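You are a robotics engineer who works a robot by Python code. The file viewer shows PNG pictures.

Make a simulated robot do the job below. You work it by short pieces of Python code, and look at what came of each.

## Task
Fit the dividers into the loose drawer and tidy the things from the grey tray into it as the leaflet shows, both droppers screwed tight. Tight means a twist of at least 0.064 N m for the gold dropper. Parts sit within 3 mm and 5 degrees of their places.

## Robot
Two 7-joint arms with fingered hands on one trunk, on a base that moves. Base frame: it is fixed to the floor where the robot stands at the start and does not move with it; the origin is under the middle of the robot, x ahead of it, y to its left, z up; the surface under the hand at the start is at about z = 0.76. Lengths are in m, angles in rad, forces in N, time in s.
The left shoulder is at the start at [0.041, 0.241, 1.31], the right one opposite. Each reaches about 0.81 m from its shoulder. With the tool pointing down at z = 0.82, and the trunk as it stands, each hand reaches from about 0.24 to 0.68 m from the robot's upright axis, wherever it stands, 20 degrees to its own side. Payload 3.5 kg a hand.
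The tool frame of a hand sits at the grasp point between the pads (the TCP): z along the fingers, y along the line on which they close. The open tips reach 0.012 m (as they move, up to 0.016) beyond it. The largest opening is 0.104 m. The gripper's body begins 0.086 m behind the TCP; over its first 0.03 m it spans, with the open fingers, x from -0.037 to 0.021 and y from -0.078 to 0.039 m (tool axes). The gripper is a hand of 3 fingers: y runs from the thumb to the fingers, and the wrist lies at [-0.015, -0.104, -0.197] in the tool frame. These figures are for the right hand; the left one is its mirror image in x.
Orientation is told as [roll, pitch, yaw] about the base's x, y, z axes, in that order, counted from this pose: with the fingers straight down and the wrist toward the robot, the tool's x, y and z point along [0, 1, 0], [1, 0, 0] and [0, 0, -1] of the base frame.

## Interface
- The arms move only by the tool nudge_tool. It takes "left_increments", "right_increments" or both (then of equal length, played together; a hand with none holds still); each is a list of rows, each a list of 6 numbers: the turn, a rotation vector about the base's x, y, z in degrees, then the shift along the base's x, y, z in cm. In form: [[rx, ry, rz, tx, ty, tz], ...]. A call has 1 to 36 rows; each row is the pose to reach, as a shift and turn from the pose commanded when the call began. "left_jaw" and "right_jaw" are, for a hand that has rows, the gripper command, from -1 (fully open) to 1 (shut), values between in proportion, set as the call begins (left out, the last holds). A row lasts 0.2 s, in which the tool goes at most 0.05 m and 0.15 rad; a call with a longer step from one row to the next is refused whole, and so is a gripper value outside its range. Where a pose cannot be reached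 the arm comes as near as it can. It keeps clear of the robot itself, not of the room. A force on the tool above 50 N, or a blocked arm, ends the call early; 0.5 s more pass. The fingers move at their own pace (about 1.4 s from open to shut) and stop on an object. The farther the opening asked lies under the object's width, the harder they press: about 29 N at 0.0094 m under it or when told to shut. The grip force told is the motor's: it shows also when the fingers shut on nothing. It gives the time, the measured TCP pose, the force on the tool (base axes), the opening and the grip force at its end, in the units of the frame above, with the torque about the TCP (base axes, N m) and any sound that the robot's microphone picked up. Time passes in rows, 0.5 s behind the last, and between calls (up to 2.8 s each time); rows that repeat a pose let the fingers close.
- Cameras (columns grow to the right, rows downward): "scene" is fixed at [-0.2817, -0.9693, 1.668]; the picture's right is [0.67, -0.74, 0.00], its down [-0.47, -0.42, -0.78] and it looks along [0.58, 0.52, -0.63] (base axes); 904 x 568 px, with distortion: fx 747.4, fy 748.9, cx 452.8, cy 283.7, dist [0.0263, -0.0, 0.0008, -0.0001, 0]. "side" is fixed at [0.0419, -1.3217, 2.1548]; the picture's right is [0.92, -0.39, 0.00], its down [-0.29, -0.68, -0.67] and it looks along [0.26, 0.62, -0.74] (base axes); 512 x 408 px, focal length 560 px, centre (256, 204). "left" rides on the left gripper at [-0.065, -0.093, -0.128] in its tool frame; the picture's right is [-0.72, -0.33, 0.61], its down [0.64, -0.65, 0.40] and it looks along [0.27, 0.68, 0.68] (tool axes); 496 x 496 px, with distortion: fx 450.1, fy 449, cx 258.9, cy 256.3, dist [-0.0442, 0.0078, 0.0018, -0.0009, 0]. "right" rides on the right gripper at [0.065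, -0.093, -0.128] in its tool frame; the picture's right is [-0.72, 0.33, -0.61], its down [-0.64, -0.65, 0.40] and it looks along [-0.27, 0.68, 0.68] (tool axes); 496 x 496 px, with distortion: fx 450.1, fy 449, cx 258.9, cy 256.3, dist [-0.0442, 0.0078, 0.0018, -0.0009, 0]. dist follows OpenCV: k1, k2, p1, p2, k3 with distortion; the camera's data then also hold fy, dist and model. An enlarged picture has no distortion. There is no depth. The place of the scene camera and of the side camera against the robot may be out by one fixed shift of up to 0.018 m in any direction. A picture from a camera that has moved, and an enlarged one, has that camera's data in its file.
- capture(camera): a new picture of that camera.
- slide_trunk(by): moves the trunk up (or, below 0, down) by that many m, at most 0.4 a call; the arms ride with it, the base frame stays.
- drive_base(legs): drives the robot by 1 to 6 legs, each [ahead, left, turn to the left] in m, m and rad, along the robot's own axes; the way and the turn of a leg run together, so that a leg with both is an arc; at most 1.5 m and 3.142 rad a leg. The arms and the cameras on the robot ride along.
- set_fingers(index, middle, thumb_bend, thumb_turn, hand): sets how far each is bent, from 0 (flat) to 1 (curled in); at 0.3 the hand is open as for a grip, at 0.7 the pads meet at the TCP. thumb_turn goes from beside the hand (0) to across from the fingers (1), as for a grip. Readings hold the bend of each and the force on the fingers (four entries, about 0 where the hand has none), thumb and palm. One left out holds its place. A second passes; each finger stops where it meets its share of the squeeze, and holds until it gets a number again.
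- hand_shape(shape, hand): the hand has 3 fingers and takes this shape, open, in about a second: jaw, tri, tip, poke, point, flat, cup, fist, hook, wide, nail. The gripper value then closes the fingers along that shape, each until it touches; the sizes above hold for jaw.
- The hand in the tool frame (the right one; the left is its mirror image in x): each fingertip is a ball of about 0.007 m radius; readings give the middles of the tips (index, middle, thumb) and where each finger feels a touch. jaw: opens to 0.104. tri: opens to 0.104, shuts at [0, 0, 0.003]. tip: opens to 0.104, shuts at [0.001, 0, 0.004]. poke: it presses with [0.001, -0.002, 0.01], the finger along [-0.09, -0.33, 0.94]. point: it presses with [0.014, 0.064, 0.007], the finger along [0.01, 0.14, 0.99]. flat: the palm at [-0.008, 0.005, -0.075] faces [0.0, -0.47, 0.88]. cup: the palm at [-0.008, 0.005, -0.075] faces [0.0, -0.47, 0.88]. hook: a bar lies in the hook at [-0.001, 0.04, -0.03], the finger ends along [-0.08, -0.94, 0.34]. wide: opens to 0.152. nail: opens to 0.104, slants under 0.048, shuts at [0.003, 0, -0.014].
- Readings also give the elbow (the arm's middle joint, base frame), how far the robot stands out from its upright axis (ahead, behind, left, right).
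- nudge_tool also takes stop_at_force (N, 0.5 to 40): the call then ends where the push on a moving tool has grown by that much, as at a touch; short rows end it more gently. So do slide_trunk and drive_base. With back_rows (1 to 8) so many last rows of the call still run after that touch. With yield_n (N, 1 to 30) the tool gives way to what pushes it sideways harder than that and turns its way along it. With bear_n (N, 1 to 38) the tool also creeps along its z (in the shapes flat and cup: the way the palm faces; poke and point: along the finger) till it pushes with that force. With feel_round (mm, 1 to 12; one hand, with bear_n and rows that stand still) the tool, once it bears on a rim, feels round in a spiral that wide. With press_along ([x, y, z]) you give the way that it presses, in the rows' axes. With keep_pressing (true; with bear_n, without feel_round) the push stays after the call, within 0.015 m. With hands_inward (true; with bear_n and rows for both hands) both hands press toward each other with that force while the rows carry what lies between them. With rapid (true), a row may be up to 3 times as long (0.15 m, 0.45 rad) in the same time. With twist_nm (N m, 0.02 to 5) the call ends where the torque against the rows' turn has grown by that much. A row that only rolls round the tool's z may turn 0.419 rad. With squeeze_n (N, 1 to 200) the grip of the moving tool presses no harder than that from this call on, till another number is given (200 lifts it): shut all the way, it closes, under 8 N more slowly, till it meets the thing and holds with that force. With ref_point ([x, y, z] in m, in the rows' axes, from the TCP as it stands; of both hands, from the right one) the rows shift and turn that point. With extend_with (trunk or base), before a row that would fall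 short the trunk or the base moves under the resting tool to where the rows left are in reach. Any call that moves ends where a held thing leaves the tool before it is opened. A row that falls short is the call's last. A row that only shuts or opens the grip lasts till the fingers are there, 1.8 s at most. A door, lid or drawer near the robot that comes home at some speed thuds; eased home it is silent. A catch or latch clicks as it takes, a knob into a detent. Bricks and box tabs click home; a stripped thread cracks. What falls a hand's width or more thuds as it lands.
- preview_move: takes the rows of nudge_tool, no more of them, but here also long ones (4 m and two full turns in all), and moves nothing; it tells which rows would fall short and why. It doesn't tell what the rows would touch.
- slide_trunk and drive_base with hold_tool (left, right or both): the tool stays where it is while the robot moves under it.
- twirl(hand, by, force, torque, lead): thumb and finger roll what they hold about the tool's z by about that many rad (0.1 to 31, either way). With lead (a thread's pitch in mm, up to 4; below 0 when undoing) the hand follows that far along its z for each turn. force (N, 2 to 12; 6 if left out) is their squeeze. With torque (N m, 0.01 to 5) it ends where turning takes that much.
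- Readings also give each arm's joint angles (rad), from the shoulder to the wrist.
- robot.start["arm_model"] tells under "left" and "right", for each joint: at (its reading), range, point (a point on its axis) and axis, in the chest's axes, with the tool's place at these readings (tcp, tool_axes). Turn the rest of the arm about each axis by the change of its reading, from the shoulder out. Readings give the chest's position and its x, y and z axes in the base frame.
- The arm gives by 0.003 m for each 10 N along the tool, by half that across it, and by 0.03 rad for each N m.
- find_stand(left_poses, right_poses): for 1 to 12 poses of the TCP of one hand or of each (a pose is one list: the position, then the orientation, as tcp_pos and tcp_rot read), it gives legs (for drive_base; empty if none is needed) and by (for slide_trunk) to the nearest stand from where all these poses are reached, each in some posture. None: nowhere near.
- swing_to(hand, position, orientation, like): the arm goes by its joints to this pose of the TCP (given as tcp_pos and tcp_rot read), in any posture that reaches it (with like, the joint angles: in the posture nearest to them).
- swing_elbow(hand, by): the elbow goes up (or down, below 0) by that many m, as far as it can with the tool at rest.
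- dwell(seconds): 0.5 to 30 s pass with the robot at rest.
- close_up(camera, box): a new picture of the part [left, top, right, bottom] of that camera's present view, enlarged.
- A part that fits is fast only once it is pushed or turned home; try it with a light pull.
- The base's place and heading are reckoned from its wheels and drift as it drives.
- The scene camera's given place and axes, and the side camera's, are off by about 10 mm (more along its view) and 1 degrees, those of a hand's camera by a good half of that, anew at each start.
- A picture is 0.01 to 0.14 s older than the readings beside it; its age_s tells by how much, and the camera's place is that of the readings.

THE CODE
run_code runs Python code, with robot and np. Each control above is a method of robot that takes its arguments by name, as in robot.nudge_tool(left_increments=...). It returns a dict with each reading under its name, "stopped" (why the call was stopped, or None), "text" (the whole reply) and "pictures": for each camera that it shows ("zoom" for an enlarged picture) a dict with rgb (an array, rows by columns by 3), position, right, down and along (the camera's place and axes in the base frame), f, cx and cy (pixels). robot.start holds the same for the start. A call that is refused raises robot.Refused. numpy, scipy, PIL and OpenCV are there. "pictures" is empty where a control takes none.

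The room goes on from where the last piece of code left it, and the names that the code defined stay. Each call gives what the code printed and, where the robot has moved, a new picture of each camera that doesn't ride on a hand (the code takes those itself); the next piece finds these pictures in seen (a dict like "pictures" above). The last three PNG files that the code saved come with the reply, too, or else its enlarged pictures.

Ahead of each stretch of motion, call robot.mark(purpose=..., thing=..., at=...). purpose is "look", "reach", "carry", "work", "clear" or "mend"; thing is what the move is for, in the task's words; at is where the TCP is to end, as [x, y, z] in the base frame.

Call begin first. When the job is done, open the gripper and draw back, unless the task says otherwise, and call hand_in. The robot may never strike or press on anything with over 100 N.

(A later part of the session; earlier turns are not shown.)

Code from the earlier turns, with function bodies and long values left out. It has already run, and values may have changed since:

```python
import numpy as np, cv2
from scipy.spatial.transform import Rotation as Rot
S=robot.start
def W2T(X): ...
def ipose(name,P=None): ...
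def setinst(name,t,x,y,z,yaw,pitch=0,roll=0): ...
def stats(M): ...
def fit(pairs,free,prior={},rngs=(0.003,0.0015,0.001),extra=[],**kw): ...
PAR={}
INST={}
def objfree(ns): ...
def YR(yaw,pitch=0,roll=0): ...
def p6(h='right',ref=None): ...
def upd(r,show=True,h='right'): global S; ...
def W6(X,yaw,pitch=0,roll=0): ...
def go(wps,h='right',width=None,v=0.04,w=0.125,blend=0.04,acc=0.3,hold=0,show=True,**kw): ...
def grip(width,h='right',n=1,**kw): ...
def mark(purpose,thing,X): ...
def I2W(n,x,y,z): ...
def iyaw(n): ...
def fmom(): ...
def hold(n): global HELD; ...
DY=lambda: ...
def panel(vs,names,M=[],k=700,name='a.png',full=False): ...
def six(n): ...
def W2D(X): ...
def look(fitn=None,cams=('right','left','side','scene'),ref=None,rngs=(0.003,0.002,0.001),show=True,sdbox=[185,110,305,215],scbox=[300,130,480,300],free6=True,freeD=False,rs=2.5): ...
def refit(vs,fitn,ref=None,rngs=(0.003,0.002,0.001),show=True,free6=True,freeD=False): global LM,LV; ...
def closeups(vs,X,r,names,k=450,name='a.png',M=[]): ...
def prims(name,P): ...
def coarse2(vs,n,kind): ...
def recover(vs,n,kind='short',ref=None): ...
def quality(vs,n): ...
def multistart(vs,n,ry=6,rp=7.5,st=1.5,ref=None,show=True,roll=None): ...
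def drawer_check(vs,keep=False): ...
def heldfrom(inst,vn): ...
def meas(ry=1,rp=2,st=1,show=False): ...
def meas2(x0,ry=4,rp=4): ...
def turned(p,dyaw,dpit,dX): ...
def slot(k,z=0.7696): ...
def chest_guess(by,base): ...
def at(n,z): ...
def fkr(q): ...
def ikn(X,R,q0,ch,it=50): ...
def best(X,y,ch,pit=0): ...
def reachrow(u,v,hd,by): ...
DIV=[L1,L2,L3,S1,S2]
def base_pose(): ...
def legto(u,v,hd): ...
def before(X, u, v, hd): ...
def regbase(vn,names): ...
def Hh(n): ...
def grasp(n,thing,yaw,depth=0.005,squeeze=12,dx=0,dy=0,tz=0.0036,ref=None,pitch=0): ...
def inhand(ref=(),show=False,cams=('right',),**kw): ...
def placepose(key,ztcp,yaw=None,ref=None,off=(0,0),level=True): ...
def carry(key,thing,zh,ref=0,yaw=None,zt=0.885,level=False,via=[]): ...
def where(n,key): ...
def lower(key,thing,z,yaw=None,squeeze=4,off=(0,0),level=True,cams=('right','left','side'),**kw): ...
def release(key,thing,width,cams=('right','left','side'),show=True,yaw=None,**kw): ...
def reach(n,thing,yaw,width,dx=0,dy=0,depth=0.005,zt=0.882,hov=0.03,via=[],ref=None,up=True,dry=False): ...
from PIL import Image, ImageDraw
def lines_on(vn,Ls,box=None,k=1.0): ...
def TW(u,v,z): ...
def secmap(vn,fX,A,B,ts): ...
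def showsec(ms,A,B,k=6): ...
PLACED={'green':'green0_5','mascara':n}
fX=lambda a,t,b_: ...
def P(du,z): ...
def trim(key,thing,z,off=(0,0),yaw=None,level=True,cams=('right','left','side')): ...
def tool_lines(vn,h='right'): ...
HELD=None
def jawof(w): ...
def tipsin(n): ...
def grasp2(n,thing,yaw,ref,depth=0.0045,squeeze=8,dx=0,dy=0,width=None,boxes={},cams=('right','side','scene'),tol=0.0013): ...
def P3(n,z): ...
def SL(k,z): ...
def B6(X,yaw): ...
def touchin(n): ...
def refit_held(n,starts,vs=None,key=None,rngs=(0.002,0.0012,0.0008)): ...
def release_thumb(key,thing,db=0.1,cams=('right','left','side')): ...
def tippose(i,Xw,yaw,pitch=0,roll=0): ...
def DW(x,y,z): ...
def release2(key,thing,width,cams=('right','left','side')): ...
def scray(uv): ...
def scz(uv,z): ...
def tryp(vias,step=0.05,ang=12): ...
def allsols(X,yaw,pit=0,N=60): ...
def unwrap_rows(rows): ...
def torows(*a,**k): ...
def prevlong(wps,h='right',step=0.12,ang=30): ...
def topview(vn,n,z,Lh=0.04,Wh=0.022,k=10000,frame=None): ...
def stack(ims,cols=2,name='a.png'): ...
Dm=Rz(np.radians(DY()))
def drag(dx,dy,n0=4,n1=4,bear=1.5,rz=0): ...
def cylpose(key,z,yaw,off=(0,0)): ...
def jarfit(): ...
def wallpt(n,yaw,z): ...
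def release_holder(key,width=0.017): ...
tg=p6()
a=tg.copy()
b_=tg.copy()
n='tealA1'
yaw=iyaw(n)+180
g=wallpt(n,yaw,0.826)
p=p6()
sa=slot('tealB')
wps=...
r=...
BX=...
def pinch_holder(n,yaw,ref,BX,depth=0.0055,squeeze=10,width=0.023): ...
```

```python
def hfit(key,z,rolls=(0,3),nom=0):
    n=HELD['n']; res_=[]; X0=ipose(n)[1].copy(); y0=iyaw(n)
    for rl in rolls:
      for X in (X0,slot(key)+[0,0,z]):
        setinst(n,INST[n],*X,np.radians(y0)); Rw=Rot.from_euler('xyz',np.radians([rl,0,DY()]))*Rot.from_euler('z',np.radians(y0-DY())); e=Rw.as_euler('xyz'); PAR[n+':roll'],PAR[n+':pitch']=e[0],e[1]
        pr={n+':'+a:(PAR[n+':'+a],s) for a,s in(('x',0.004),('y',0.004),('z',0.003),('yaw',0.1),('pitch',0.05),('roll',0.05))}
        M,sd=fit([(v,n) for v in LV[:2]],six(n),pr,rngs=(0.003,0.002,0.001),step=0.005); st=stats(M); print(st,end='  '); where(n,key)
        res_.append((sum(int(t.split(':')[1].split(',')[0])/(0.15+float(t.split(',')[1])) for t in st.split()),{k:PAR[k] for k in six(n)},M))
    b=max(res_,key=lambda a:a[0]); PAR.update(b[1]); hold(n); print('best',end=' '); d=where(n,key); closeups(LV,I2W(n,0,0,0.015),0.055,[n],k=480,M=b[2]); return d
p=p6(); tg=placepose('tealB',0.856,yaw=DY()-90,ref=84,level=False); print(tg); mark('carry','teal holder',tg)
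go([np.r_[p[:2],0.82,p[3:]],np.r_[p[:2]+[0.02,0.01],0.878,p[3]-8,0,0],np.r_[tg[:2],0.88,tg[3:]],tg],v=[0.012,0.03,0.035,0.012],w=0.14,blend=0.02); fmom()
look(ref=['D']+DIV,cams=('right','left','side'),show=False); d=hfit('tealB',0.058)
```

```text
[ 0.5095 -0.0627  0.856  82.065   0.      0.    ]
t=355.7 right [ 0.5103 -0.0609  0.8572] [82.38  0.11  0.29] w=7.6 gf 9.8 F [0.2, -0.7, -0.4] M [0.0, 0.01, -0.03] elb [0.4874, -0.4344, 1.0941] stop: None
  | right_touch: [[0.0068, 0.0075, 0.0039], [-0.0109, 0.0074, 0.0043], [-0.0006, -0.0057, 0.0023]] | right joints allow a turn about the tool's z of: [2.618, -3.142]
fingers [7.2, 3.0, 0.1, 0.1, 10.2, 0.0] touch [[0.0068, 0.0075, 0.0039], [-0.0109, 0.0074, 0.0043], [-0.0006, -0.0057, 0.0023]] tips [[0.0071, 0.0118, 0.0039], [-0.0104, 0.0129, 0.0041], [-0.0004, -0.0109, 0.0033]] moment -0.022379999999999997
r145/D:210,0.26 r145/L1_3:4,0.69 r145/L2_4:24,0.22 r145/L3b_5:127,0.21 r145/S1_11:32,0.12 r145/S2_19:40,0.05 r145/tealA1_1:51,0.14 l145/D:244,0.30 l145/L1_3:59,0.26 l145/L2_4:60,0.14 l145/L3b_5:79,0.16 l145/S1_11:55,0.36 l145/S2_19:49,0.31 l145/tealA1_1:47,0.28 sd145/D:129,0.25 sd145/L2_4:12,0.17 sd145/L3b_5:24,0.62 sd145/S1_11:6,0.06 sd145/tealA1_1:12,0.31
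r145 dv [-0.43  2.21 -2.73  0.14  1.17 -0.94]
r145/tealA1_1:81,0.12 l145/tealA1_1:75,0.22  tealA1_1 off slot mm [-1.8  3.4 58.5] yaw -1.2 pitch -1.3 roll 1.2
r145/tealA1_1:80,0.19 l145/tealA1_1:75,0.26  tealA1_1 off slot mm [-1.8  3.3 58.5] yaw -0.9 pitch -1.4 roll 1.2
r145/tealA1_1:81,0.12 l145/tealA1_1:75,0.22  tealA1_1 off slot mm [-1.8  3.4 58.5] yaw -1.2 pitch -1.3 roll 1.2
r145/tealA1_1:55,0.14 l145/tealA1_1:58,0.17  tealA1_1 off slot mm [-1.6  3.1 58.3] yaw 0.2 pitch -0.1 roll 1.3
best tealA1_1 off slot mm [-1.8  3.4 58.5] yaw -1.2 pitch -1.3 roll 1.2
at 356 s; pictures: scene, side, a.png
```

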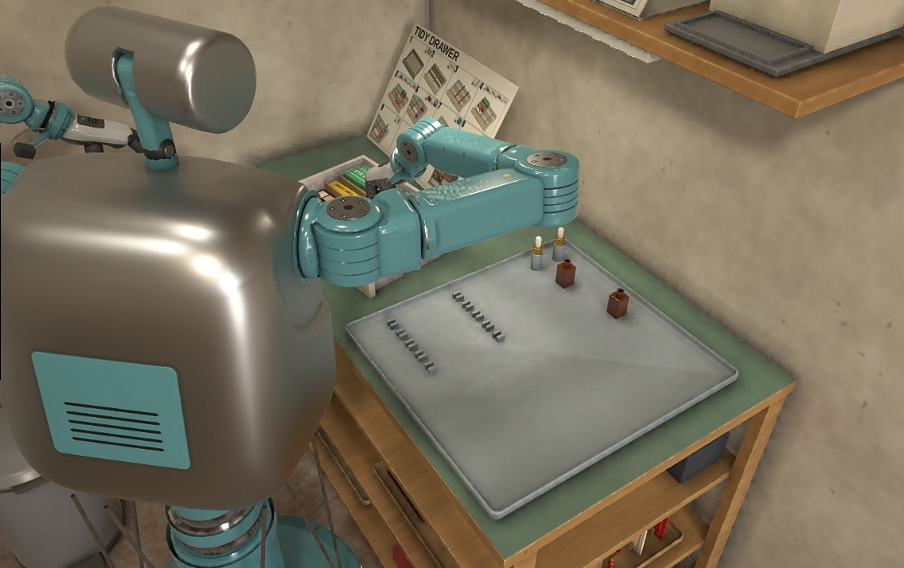

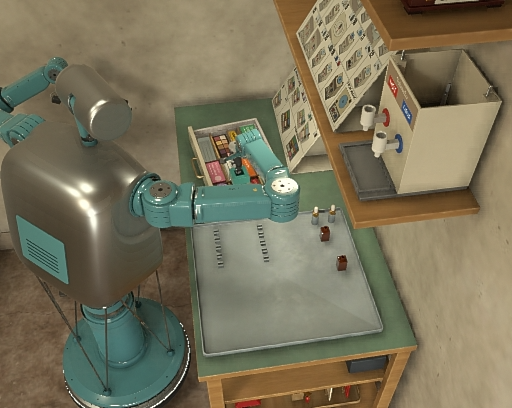

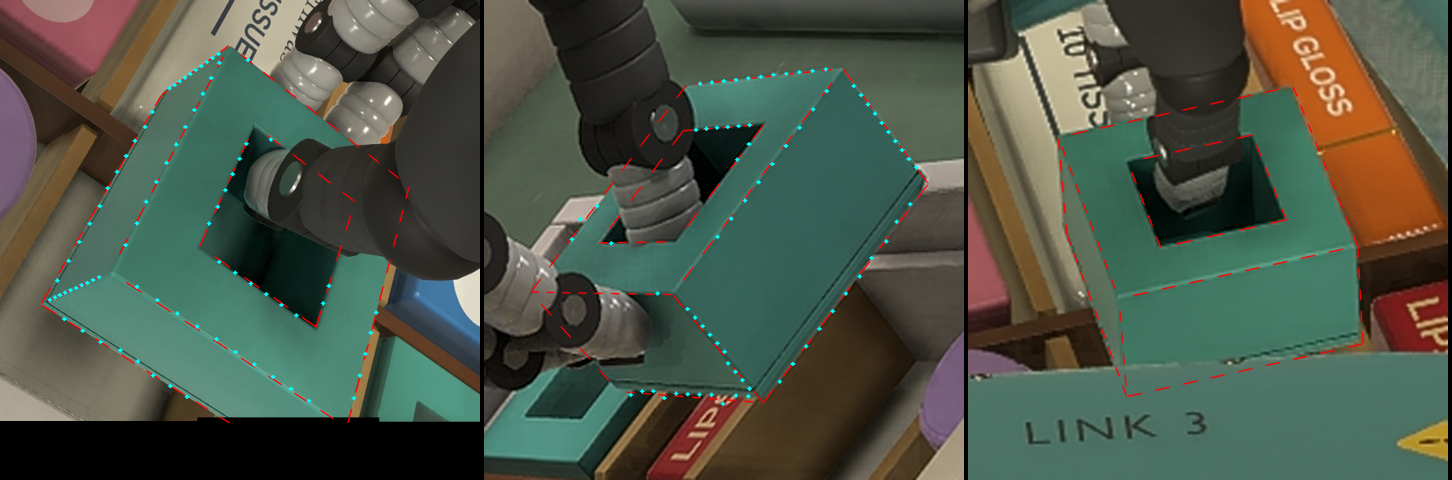

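```python
tg=p6(); tg[:3]+=Dm@[0.0019,-0.0036,-0.046]; tg[3]+=1.0; mid=tg.copy(); mid[2]+=0.026; tg[:3]+=Dm@[0,-0.0012,0]; m2=mid.copy(); m2[2]=tg[2]+0.009; mark('carry','teal holder',tg)
go([mid,m2,tg],v=[0.008,0.006,0.005],w=0.02,blend=0.003,stop_at_force=2.5,squeeze_n=6); fmom()
look(ref=['D']+DIV,cams=('right','left','side'),show=False); d=hfit('tealB',0.013)
```

```text
t=358.1 right [ 0.5123 -0.0673  0.8111] [83.47  0.11  0.23] w=7.6 gf 6.2 F [-0.2, 1.0, 0.3] M [0.0, 0.02, -0.02] elb [0.4855, -0.4367, 1.0764] stop: None
  | right_touch: [[0.0052, 0.0057, 0.0039], [-0.0105, 0.0072, 0.0042], [0.0004, -0.0078, 0.0027]] | right joints allow a turn about the tool's z of: [2.618, -3.142]
fingers [5.1, 1.5, 0.0, 0.0, 6.4, 0.1] touch [[0.0052, 0.0057, 0.0039], [-0.0105, 0.0072, 0.0042], [0.0004, -0.0078, 0.0027]] tips [[0.0057, 0.011, 0.0041], [-0.0107, 0.0116, 0.0037], [-0.0007, -0.0116, 0.003]] moment -0.008209999999999999
r146/D:195,0.24 r146/L1_3:7,0.54 r146/L2_4:20,0.26 r146/L3b_5:116,0.21 r146/S1_11:28,0.13 r146/S2_19:20,0.08 r146/tealA1_2:41,0.10 l146/D:249,0.27 l146/L1_3:57,0.25 l146/L2_4:52,0.14 l146/L3b_5:78,0.14 l146/S1_11:55,0.29 l146/S2_19:29,0.37 l146/tealA1_2:30,0.11 sd146/D:162,0.24 sd146/L1_3:14,0.08 sd146/L2_4:19,0.13 sd146/L3b_5:31,0.55 sd146/S1_11:14,0.08
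r146 dv [ 0.13  2.31 -2.61 -1.02  1.33 -1.03]
r146/tealA1_2:65,0.10 l146/tealA1_2:49,0.10  tealA1_2 off slot mm [ 1.8 -2.5 12.3] yaw 0.6 pitch -0.9 roll 1.6
r146/tealA1_2:65,0.10 l146/tealA1_2:49,0.10  tealA1_2 off slot mm [ 1.8 -2.5 12.3] yaw 0.6 pitch -0.9 roll 1.6
r146/tealA1_2:65,0.09 l146/tealA1_2:49,0.11  tealA1_2 off slot mm [ 1.8 -2.5 12.3] yaw 0.6 pitch -0.8 roll 1.6
r146/tealA1_2:65,0.10 l146/tealA1_2:49,0.11  tealA1_2 off slot mm [ 1.8 -2.5 12.3] yaw 0.6 pitch -0.8 roll 1.6
best tealA1_2 off slot mm [ 1.8 -2.5 12.3] yaw 0.6 pitch -0.8 roll 1.6
at 358 s; pictures: scene, side, a.png
```

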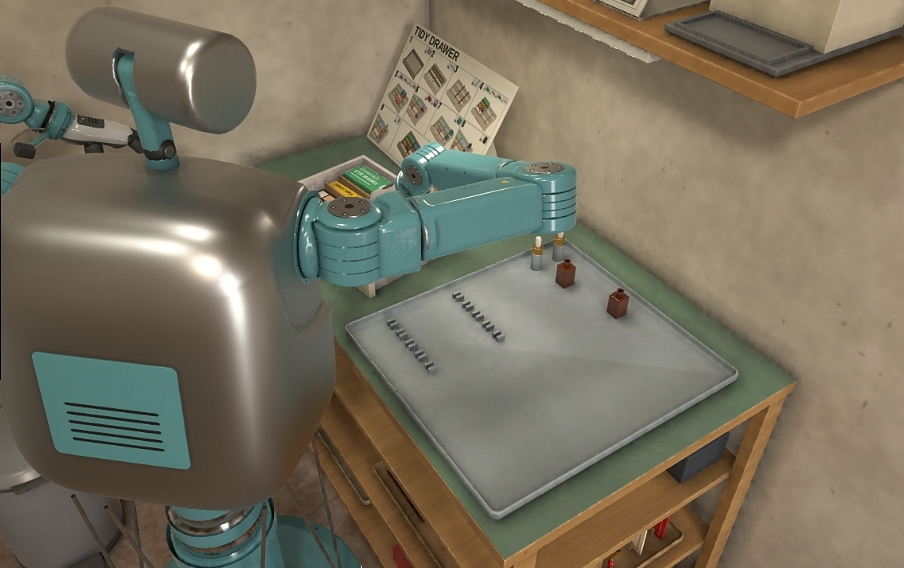

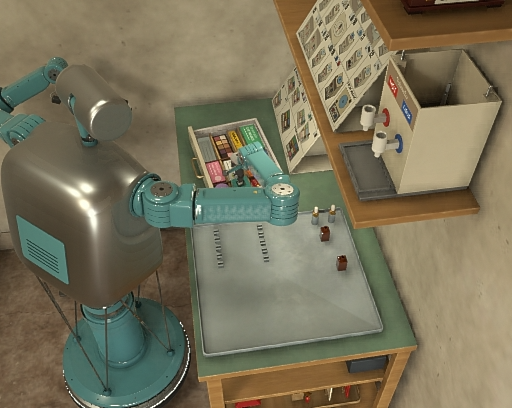

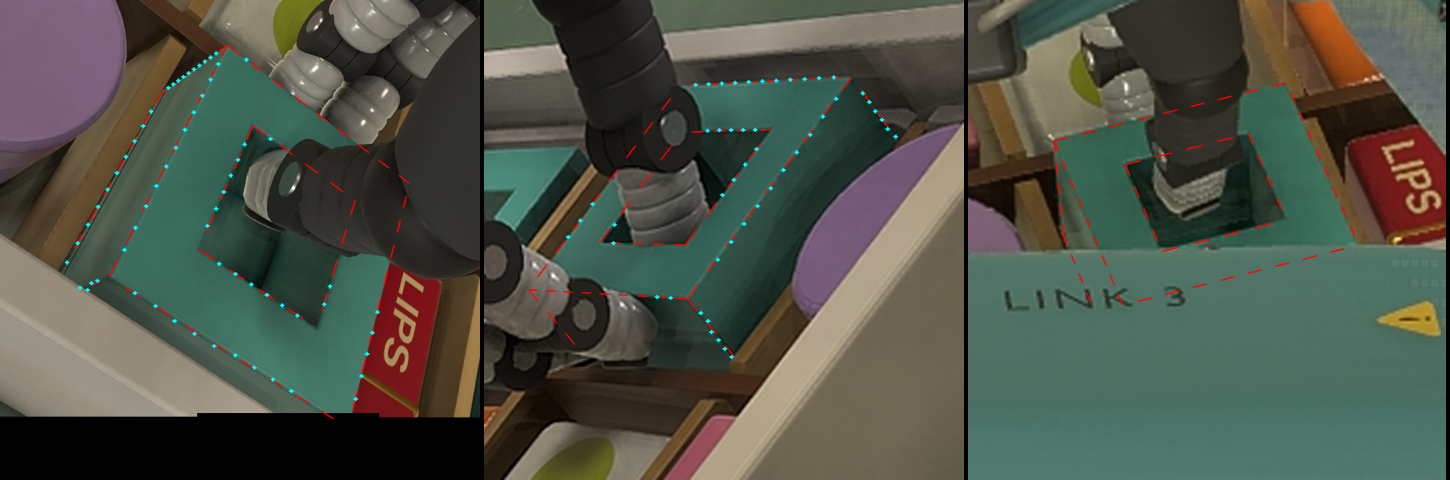

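```python
release_holder('tealB',0.0185)
```

```text
t=359.5 right [ 0.5122 -0.0675  0.8114] [83.47  0.11  0.23] w=19.9 gf 0.1 F [0.3, 2.0, 0.5] M [0.02, 0.01, -0.01] elb [0.4857, -0.4366, 1.0799] stop: None
  | left_mean force: [-0.12, 0.0, -0.02] | right_mean force: [0.11, -0.03, -0.12] | right joints allow a turn about the tool's z of: [2.618, -3.142]
fingers [0.0, 0.1, 0.0, 0.0, 0.0, 0.0] touch None tips [[0.0057, 0.0163, 0.0042], [-0.0121, 0.016, 0.0042], [-0.0003, -0.0167, 0.0029]] moment None
r147/D:197,0.23 r147/L1_3:7,0.57 r147/L2_4:23,0.26 r147/L3b_5:116,0.19 r147/S1_11:28,0.09 r147/S2_19:24,0.14 r147/tealA1_2:34,0.17 l147/D:255,0.28 l147/L1_3:57,0.24 l147/L2_4:52,0.11 l147/L3b_5:78,0.16 l147/S1_11:55,0.31 l147/S2_19:22,0.47 l147/tealA1_2:32,0.13 sd147/D:162,0.25 sd147/L1_3:13,0.08 sd147/L2_4:18,0.13 sd147/L3b_5:31,0.55 sd147/S1_11:14,0.09
r147 dv [ 0.71  2.81 -2.42 -1.08  1.19 -1.2 ]
tealA1_2 off slot mm [ 0.9 -0.5  0. ] yaw 2.2 pitch 0.0 roll 0.0
at 360 s; pictures: scene, side, a.png
```

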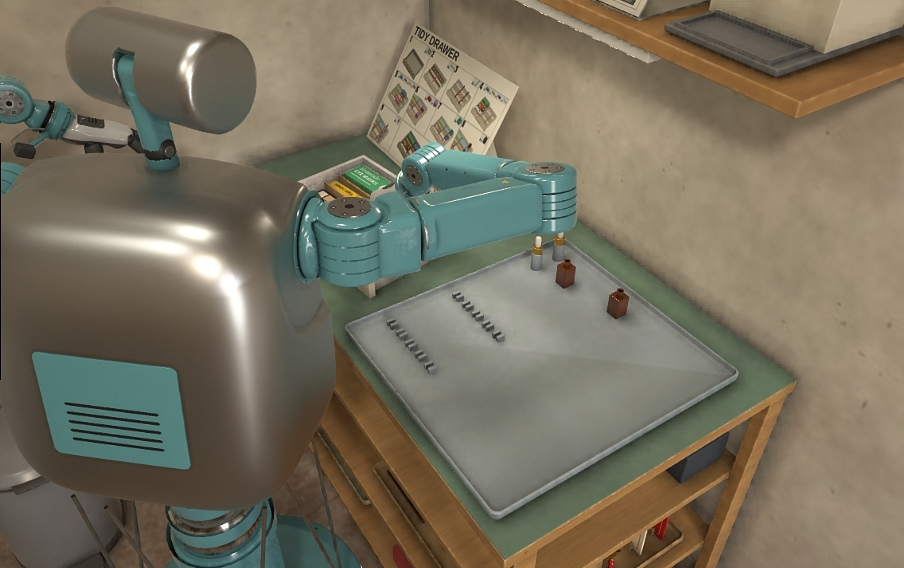

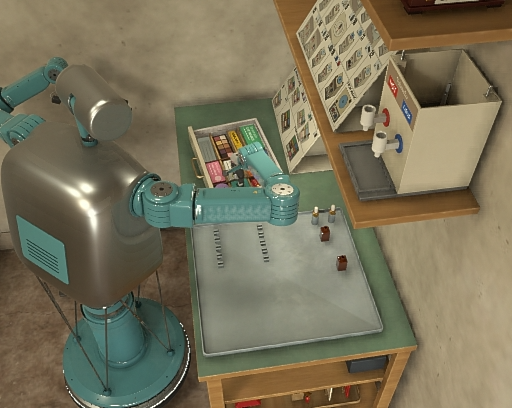

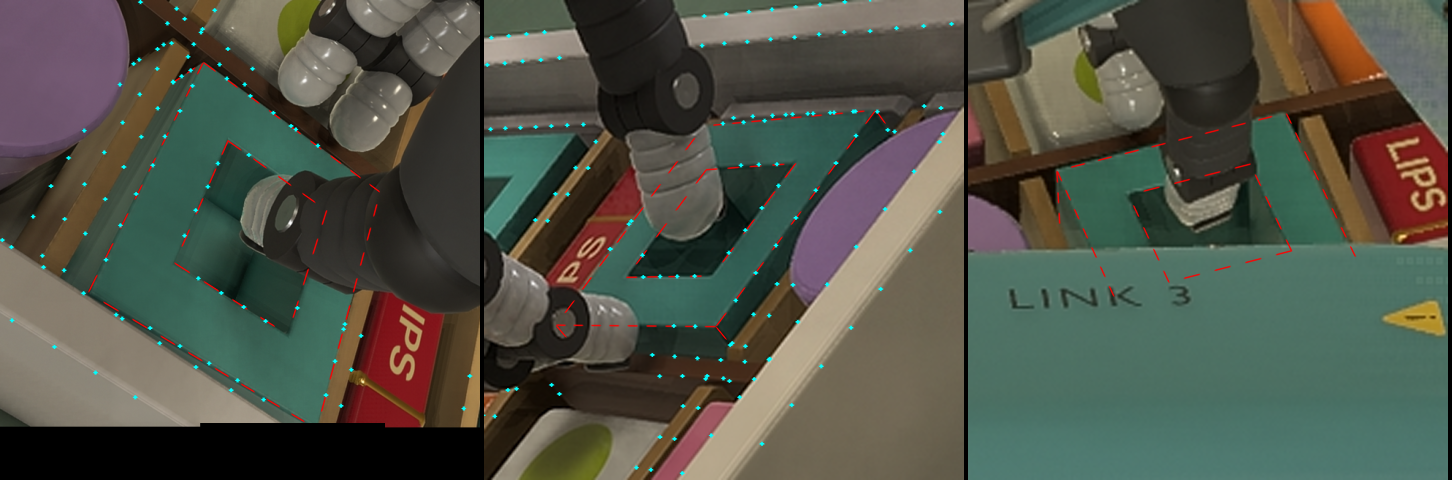

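```python
print({k:round(v*1000,1) for k,v in PAR.items() if k.split('.')[0] in (INST['botB0'],INST['dropA0'],INST['stA'])},iyaw('botB0'),iyaw('botA0'))
n='botB0'; yaw=iyaw(n)+90; g=at(n,0.842)+YR(yaw)@[0.0025,0.001,0]; p=p6()
wps=[np.r_[p[:2],0.84,p[3:]],np.r_[p[:2]+[0.005,-0.03],0.878,p[3:]],W6([0.585,-0.33,0.885],79),W6([g[0]-0.003,g[1]+0.003,0.875],yaw),W6(g,yaw)]
r=prevlong(wps+[W6([g[0],g[1],0.805],yaw)],step=0.05,ang=12)
if 'every row' in r['text']:
    mark('reach','bottle',g); go(wps,v=[0.015,0.03,0.04,0.04,0.015],blend=0.02)
    BX=dict(sdbox=[290,195,395,310],scbox=[500,200,700,370])
    o=ipose(n)[1].copy(); look([n],ref=['botA0','stA','stB','dropA0','dropB0','D'],cams=('right','side','scene'),free6=False,show=False,rs=4,**BX); print((ipose(n)[1]-o)*1000,iyaw(n))
    closeups(LV,I2W(n,0,0,0.028),0.04,[n],k=480,M=LM)
```

```text
{'bottle.L': np.float64(26.8), 'bottle.W': np.float64(25.1), 'bottle.H': np.float64(43.3), 'bottle.r': 2.0, 'bottle.Rn': np.float64(6.0), 'bottle.Hn': np.float64(55.3), 'stand.R': np.float64(11.0), 'stand.H': np.float64(46.1), 'dropper.R': np.float64(9.8), 'dropper.H': np.float64(6.7), 'dropper.Rb': np.float64(5.6), 'dropper.Hb': 37.0} -10.039469334517685 -17.186301526495704
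13 every row is in reach
t=363.8 right [ 0.6719 -0.4944  0.8413] [80.14 -0.23 -0.23] w=20.1 gf 0.0 F [0.0, -0.3, 0.2] M [-0.01, 0.0, 0.02] elb [0.3931, -0.5751, 1.0943] stop: None
  | right joints allow a turn about the tool's z of: [4.189, -0.524]
r148/botA0:57,0.29 r148/stA:18,0.10 r148/stB:8,0.01 r148/dropA0:24,0.13 r148/dropB0:12,0.05 r148/D:25,0.10 r148/botB0:46,0.13 sd148/stA:5,0.24 sd148/stB:8,0.10 sd148/dropA0:22,0.26 sd148/dropB0:22,0.24 sd148/botB0:16,0.14 sc148/botB0:24,0.26
r148 dv [-0.39  0.67 -3.8  -0.95  1.13 -0.73]
[-0.7359 -0.0954  0.    ] -16.6520556962414
at 364 s; pictures: scene, side, a.png
```

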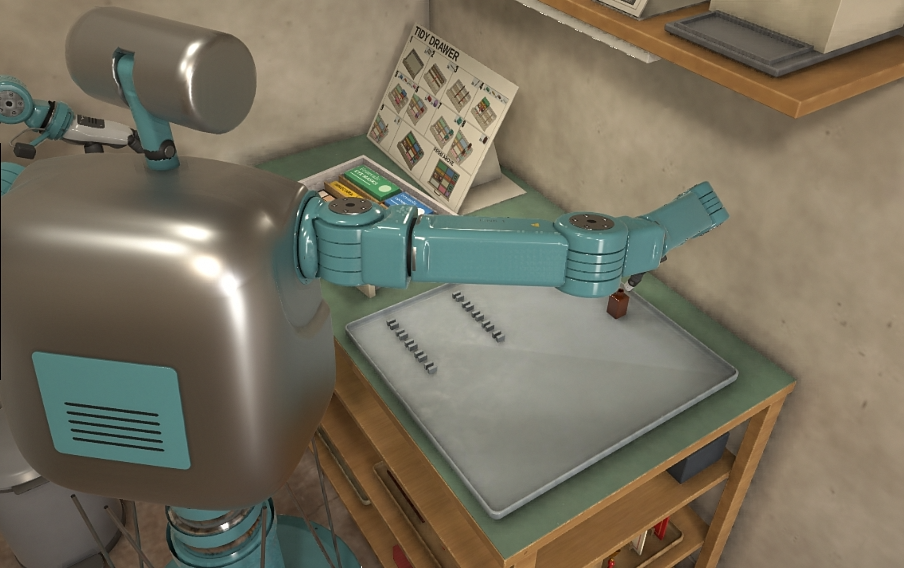

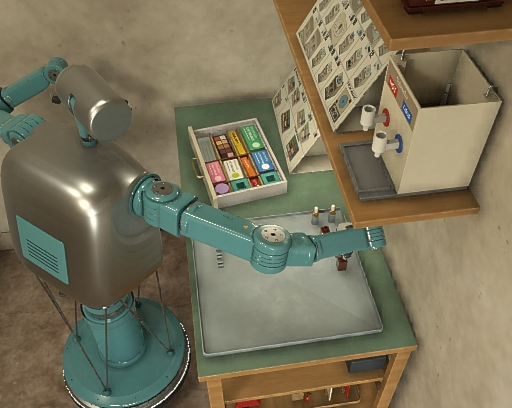

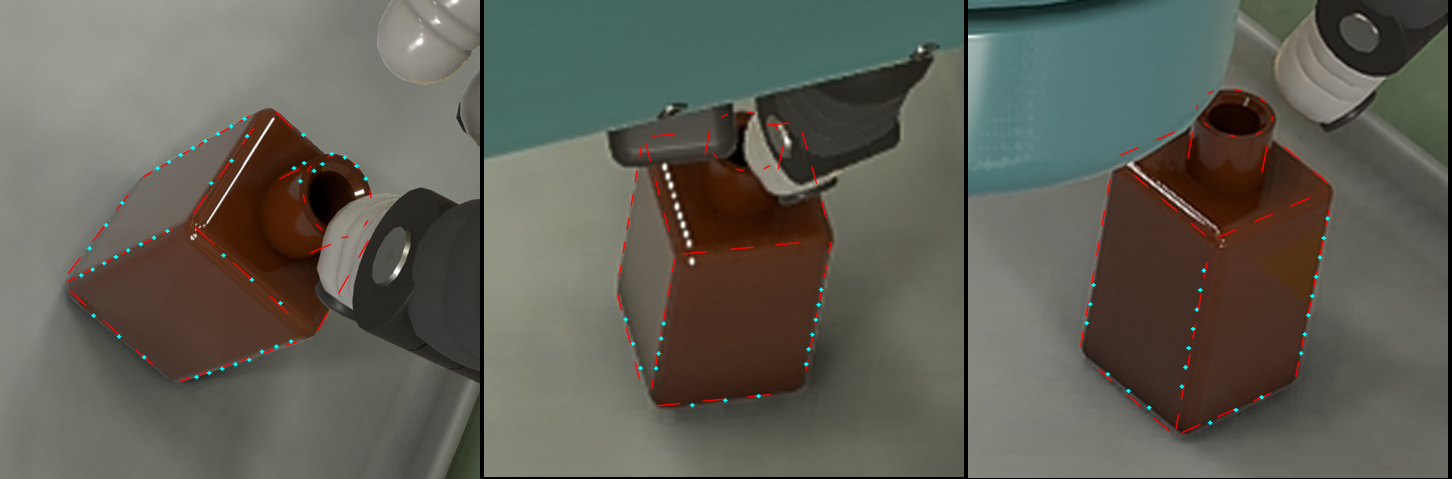

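```python
PAR['bottle.L']=PAR['bottle.W']=0.026
pairs=[(v,'botB0') for v in ['r148','sd148','sc148','r135','r136','sd114','sc114']]+[(v,'botA0') for v in ['r148','r135','r136','r82','r83','sd130','sd83']]
M,sd=fit(pairs,objfree(['botA0','botB0'])+['bottle.'+k for k in ['L','W','H','Rn','Hn']],{},rngs=(0.0015,0.001,0.0007),step=0.004); print(stats(M)); print({k:round(v*1000,1) for k,v in PAR.items() if k.startswith('bottle.')},iyaw('botB0'),iyaw('botA0'))
closeups(LV,I2W('botB0',0,0,0.028),0.04,['botB0'],k=480,M=M,name='t.png'); a=Image.open('t.png').copy()
closeups(['r148','r83','r136'],I2W('botA0',0,0,0.028),0.04,['botA0'],k=480,M=M,name='t.png'); stack([a,Image.open('t.png').copy()],1,'t.png')
```

```text
r148/botB0:85,0.10 sd148/botB0:33,0.14 sc148/botB0:43,0.18 r135/botB0:53,0.04 r136/botB0:43,0.05 sd114/botB0:90,0.21 sc114/botB0:81,0.29 r148/botA0:97,0.12 r135/botA0:99,0.14 r136/botA0:98,0.15 r82/botA0:80,0.14 r83/botA0:80,0.15 sd130/botA0:94,0.20 sd83/botA0:92,0.20
{'bottle.L': np.float64(26.7), 'bottle.W': np.float64(25.8), 'bottle.H': np.float64(43.3), 'bottle.r': 2.0, 'bottle.Rn': np.float64(6.2), 'bottle.Hn': np.float64(55.0)} -17.201299146113588 -15.790752012950666
at 364 s; pictures: t.png
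```

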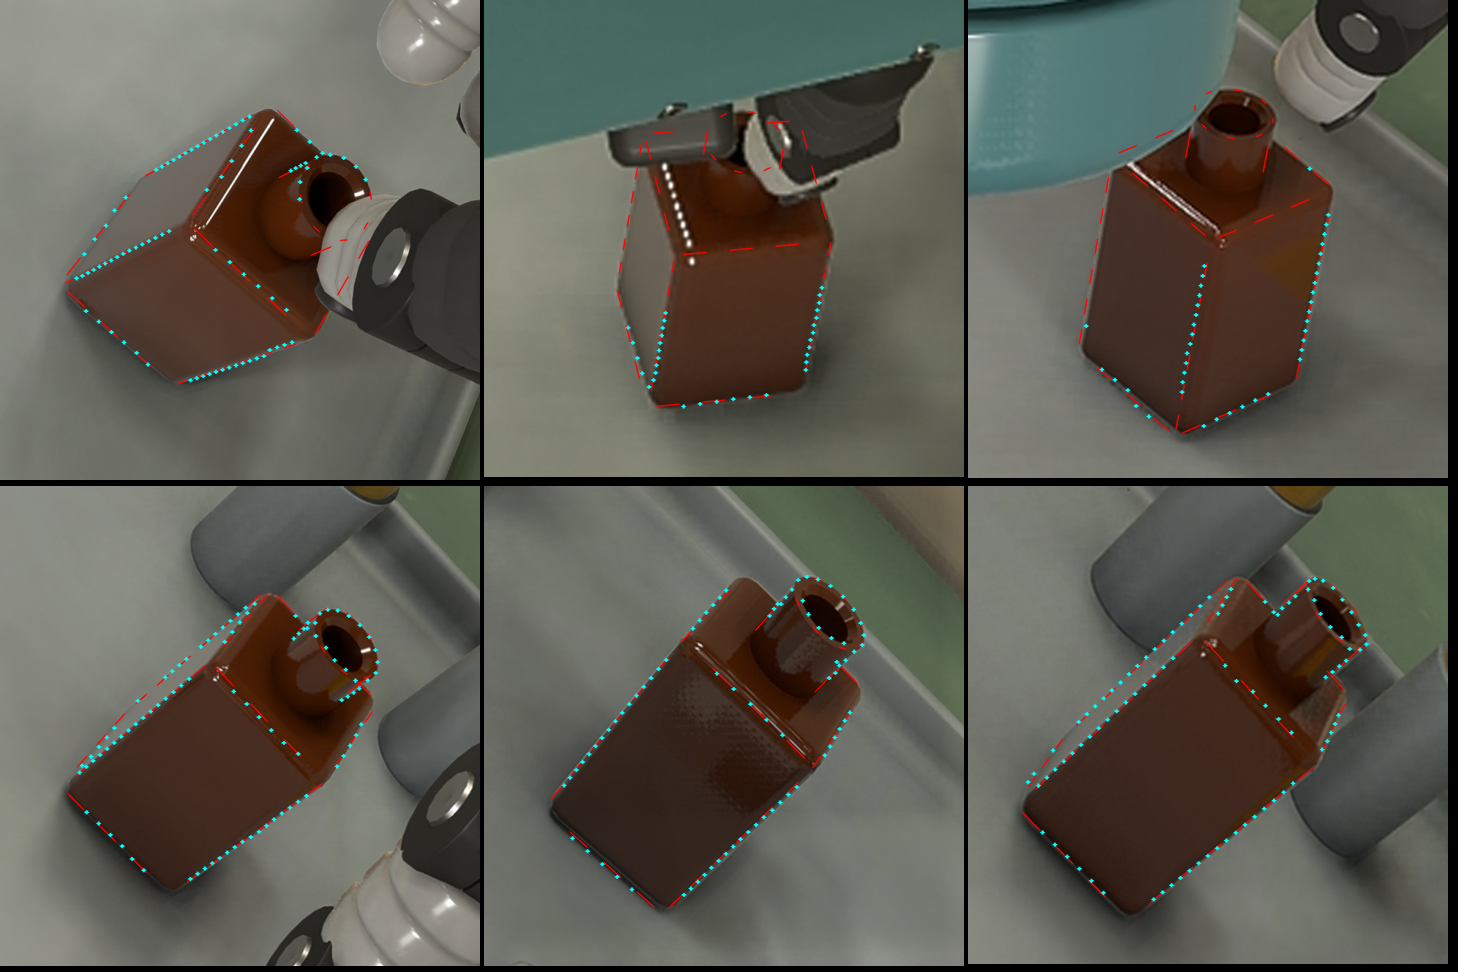

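```python
import inspect
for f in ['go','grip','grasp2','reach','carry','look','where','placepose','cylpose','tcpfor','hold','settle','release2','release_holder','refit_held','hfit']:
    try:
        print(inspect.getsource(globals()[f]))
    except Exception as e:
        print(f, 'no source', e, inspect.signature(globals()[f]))
print(p6())
```

```text
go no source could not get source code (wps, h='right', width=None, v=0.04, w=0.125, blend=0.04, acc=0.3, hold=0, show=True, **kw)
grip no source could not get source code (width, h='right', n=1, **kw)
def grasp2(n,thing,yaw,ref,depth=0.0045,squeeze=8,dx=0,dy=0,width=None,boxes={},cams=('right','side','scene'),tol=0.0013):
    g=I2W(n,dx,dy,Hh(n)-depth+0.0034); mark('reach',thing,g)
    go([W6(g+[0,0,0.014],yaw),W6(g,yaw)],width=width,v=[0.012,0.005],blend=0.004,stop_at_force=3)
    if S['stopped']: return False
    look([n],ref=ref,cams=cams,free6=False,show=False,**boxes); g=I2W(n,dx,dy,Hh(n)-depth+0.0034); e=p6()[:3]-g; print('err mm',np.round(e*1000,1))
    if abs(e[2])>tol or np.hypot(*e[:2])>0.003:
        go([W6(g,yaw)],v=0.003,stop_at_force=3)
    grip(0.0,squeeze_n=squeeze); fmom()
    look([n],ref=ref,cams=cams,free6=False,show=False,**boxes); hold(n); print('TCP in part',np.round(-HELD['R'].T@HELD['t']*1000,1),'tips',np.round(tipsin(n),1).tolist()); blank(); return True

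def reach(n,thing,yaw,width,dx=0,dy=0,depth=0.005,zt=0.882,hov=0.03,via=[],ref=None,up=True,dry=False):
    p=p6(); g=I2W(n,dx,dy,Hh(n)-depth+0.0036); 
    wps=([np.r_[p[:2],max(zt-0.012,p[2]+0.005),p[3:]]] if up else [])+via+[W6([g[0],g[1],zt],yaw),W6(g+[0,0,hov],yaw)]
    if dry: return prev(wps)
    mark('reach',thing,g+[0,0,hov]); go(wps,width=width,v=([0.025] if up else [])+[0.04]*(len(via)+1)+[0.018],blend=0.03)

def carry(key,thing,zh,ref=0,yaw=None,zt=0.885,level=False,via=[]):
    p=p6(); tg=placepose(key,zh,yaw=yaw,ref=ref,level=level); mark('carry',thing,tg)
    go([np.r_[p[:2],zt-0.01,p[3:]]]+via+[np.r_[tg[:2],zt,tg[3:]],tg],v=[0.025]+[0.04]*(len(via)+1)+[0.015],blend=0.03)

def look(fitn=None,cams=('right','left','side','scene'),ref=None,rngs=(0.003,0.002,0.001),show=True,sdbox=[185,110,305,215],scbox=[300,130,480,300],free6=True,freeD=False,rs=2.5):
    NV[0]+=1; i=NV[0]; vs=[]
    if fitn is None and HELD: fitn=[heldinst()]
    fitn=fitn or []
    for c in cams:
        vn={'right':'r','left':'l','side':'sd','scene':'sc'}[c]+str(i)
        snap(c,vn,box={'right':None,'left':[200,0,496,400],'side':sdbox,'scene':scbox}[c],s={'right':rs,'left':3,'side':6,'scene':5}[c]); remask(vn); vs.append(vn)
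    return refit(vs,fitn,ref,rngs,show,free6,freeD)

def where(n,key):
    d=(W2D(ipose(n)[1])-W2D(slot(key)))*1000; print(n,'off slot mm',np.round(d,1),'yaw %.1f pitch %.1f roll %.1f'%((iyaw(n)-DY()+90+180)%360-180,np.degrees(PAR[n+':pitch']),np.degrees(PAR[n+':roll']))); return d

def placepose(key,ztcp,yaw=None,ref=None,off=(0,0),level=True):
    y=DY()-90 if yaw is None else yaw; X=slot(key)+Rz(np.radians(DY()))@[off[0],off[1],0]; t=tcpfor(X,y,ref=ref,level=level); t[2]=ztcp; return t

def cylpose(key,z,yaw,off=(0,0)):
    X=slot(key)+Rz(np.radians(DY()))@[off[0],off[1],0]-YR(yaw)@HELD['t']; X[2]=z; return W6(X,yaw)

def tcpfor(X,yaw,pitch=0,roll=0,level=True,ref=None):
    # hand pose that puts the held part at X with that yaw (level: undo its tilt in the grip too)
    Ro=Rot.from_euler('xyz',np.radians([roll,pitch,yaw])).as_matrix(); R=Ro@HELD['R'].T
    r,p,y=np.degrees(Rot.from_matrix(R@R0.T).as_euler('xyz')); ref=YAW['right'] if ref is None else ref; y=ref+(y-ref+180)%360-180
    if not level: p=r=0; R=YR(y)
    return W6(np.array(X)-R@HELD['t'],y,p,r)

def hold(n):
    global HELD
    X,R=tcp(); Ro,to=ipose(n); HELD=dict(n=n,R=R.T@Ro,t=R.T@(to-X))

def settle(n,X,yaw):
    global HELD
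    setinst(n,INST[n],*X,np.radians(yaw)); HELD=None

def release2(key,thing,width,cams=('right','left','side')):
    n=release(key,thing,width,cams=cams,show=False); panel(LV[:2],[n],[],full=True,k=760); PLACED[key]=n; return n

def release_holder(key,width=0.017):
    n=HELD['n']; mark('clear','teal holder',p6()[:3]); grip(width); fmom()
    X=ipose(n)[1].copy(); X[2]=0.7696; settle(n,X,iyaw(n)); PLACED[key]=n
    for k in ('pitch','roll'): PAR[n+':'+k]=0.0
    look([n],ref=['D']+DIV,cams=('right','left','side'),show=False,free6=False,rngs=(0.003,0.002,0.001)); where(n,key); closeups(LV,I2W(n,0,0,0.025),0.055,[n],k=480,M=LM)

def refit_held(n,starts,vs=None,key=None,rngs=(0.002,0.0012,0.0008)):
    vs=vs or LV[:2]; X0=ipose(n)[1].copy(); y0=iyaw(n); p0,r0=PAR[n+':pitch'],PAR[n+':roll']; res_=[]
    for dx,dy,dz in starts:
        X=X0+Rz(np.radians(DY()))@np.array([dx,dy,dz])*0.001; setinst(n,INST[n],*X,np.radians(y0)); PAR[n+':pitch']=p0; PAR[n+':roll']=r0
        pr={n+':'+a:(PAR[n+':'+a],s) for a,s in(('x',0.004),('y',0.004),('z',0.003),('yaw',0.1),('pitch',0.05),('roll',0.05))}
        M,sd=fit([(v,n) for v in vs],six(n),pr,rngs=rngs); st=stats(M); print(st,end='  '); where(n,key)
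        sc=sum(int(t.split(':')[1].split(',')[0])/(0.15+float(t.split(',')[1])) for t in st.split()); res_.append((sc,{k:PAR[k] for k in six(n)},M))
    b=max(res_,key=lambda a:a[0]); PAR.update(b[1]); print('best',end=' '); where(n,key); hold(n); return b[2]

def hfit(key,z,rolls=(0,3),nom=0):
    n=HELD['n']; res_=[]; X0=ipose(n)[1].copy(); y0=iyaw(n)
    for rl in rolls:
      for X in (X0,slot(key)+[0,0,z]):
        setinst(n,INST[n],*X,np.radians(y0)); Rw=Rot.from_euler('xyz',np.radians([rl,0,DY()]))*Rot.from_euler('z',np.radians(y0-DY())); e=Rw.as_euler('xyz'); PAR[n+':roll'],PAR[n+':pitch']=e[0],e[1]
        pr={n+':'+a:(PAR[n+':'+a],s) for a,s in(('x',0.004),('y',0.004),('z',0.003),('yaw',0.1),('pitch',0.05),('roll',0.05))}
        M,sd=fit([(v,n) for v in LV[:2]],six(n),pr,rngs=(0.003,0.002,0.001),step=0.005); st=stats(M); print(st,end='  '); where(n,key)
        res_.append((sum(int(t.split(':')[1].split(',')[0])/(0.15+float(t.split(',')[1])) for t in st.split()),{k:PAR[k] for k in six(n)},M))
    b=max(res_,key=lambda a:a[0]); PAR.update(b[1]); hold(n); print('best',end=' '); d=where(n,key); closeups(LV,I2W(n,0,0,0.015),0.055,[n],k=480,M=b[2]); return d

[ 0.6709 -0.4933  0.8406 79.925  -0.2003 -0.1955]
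at 364 s; pictures: none, as the robot has not moved
```

```python
BX=dict(sdbox=[290,195,395,310],scbox=[500,200,700,370])
for n in ['botB0','botA0','stA','stB','dropA0','dropB0']:
    print(n,np.round(ipose(n)[1],4),round(iyaw(n),1),INST[n])
look(['botB0'],ref=['botA0','stA','stB','dropA0','dropB0'],cams=('right','side','scene'),free6=False,show=False,**BX)
print(np.round(ipose('botB0')[1],4),iyaw('botB0'))
panel(LV[:3],['botB0','botA0','stA','stB','dropA0','dropB0'],[],full=True,k=760)
```

```text
botB0 [ 0.6693 -0.4954  0.7669] -17.2 bottle
botA0 [ 0.676  -0.3753  0.7669] -15.8 bottle
stA [ 0.6789 -0.3048  0.7669] 0.0 stand
stB [ 0.7321 -0.3185  0.7669] 0.0 stand
dropA0 [ 0.6791 -0.3047  0.8121] 0.0 dropper
dropB0 [ 0.7322 -0.3184  0.8121] 0.0 dropper
r149/botA0:59,0.14 r149/stA:16,0.10 r149/stB:8,0.04 r149/dropA0:23,0.19 r149/dropB0:11,0.12 r149/botB0:46,0.08 sd149/stA:5,0.24 sd149/stB:8,0.10 sd149/dropA0:22,0.25 sd149/dropB0:22,0.24 sd149/botB0:17,0.16 sc149/botB0:24,0.17
r149 dv [-0.36  1.2  -3.6  -0.75  1.18 -0.69]
[ 0.6694 -0.4953  0.7669] -17.415110045440475
at 364 s; pictures: none, as the robot has not moved
```

```python
import os,glob
print(os.getcwd(), sorted([(os.path.getmtime(f),f) for f in glob.glob('*.png')])[-5:])
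```

```text
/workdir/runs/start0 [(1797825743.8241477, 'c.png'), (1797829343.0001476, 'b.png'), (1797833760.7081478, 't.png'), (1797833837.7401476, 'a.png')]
at 364 s; pictures: none, as the robot has not moved
```

View /workdir/runs/start0/a.png

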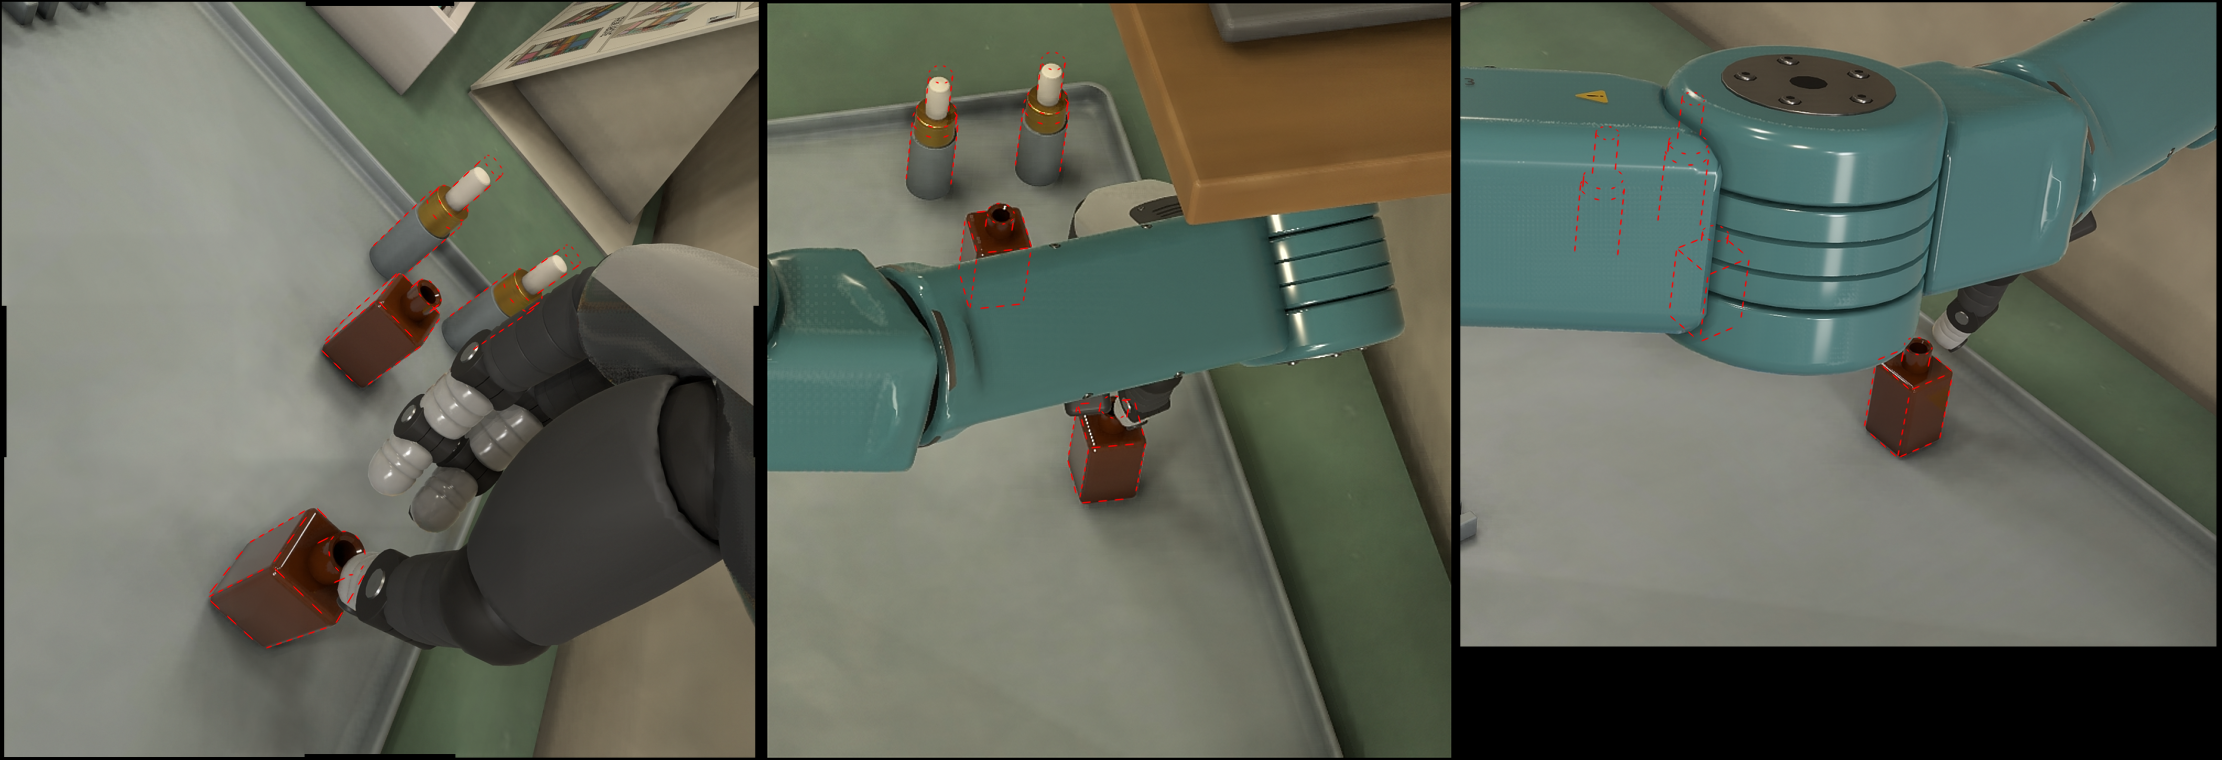

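```python
n='botB0'; print(Hh(n), W2D(slot('tealA')), W2D(slot('tealB')))
yaw=iyaw(n)+90+0.5
g=I2W(n,0,0,0.0433-0.0045+0.0035)+YR(yaw)@[0.0025,0.001,0]
print(g,yaw)
mark('reach','bottle',g)
go([W6(g+[0,0,0.014],yaw),W6(g,yaw)],width=0.038,v=[0.012,0.005],blend=0.004,stop_at_force=3)
TREF=['botA0','stA','stB']
look([n],ref=TREF,cams=('right','side','scene'),free6=False,show=False,**BX)
g=I2W(n,0,0,0.0433-0.0045+0.0035)+YR(yaw)@[0.0025,0.001,0]; print('err',np.round((p6()[:3]-g)*1000,1),p6(),iyaw(n)); print(np.round(tipsin(n),1))
panel(LV[:3],[n]+TREF,[],full=True,k=700)
```

```text
0.04326713432501955 [ 0.0824 -0.1327  0.7696] [-0.0236 -0.1327  0.7696]
[ 0.6673 -0.4936  0.8092] 73.08488995455953
t=365.8 right [ 0.6652 -0.4933  0.8103] [73.1  -0.11 -0.11] w=38.6 gf 0.1 F [-0.4, 0.1, 0.3] M [0.02, 0.01, 0.05] elb [0.3839, -0.5811, 1.0928] stop: None
  | right joints allow a turn about the tool's z of: [0.698, -0.698]
r150/botA0:59,0.15 r150/stA:15,0.07 r150/stB:16,0.11 r150/botB0:42,0.12 sd150/stA:17,0.08 sd150/stB:17,0.04 sc150/botB0:12,0.13
r150 dv [-0.35 -0.77 -1.55 -0.39  0.64  0.06]
err [-2.8  1.   1.2] [ 0.6648 -0.4926  0.8104 73.0065 -0.1084 -0.1625] -18.40717113022147
[[-11.4  26.9  40.4]
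 [  4.6  27.8  39. ]
 [ -4.3 -26.3  40. ]]
at 366 s; pictures: scene, side
```

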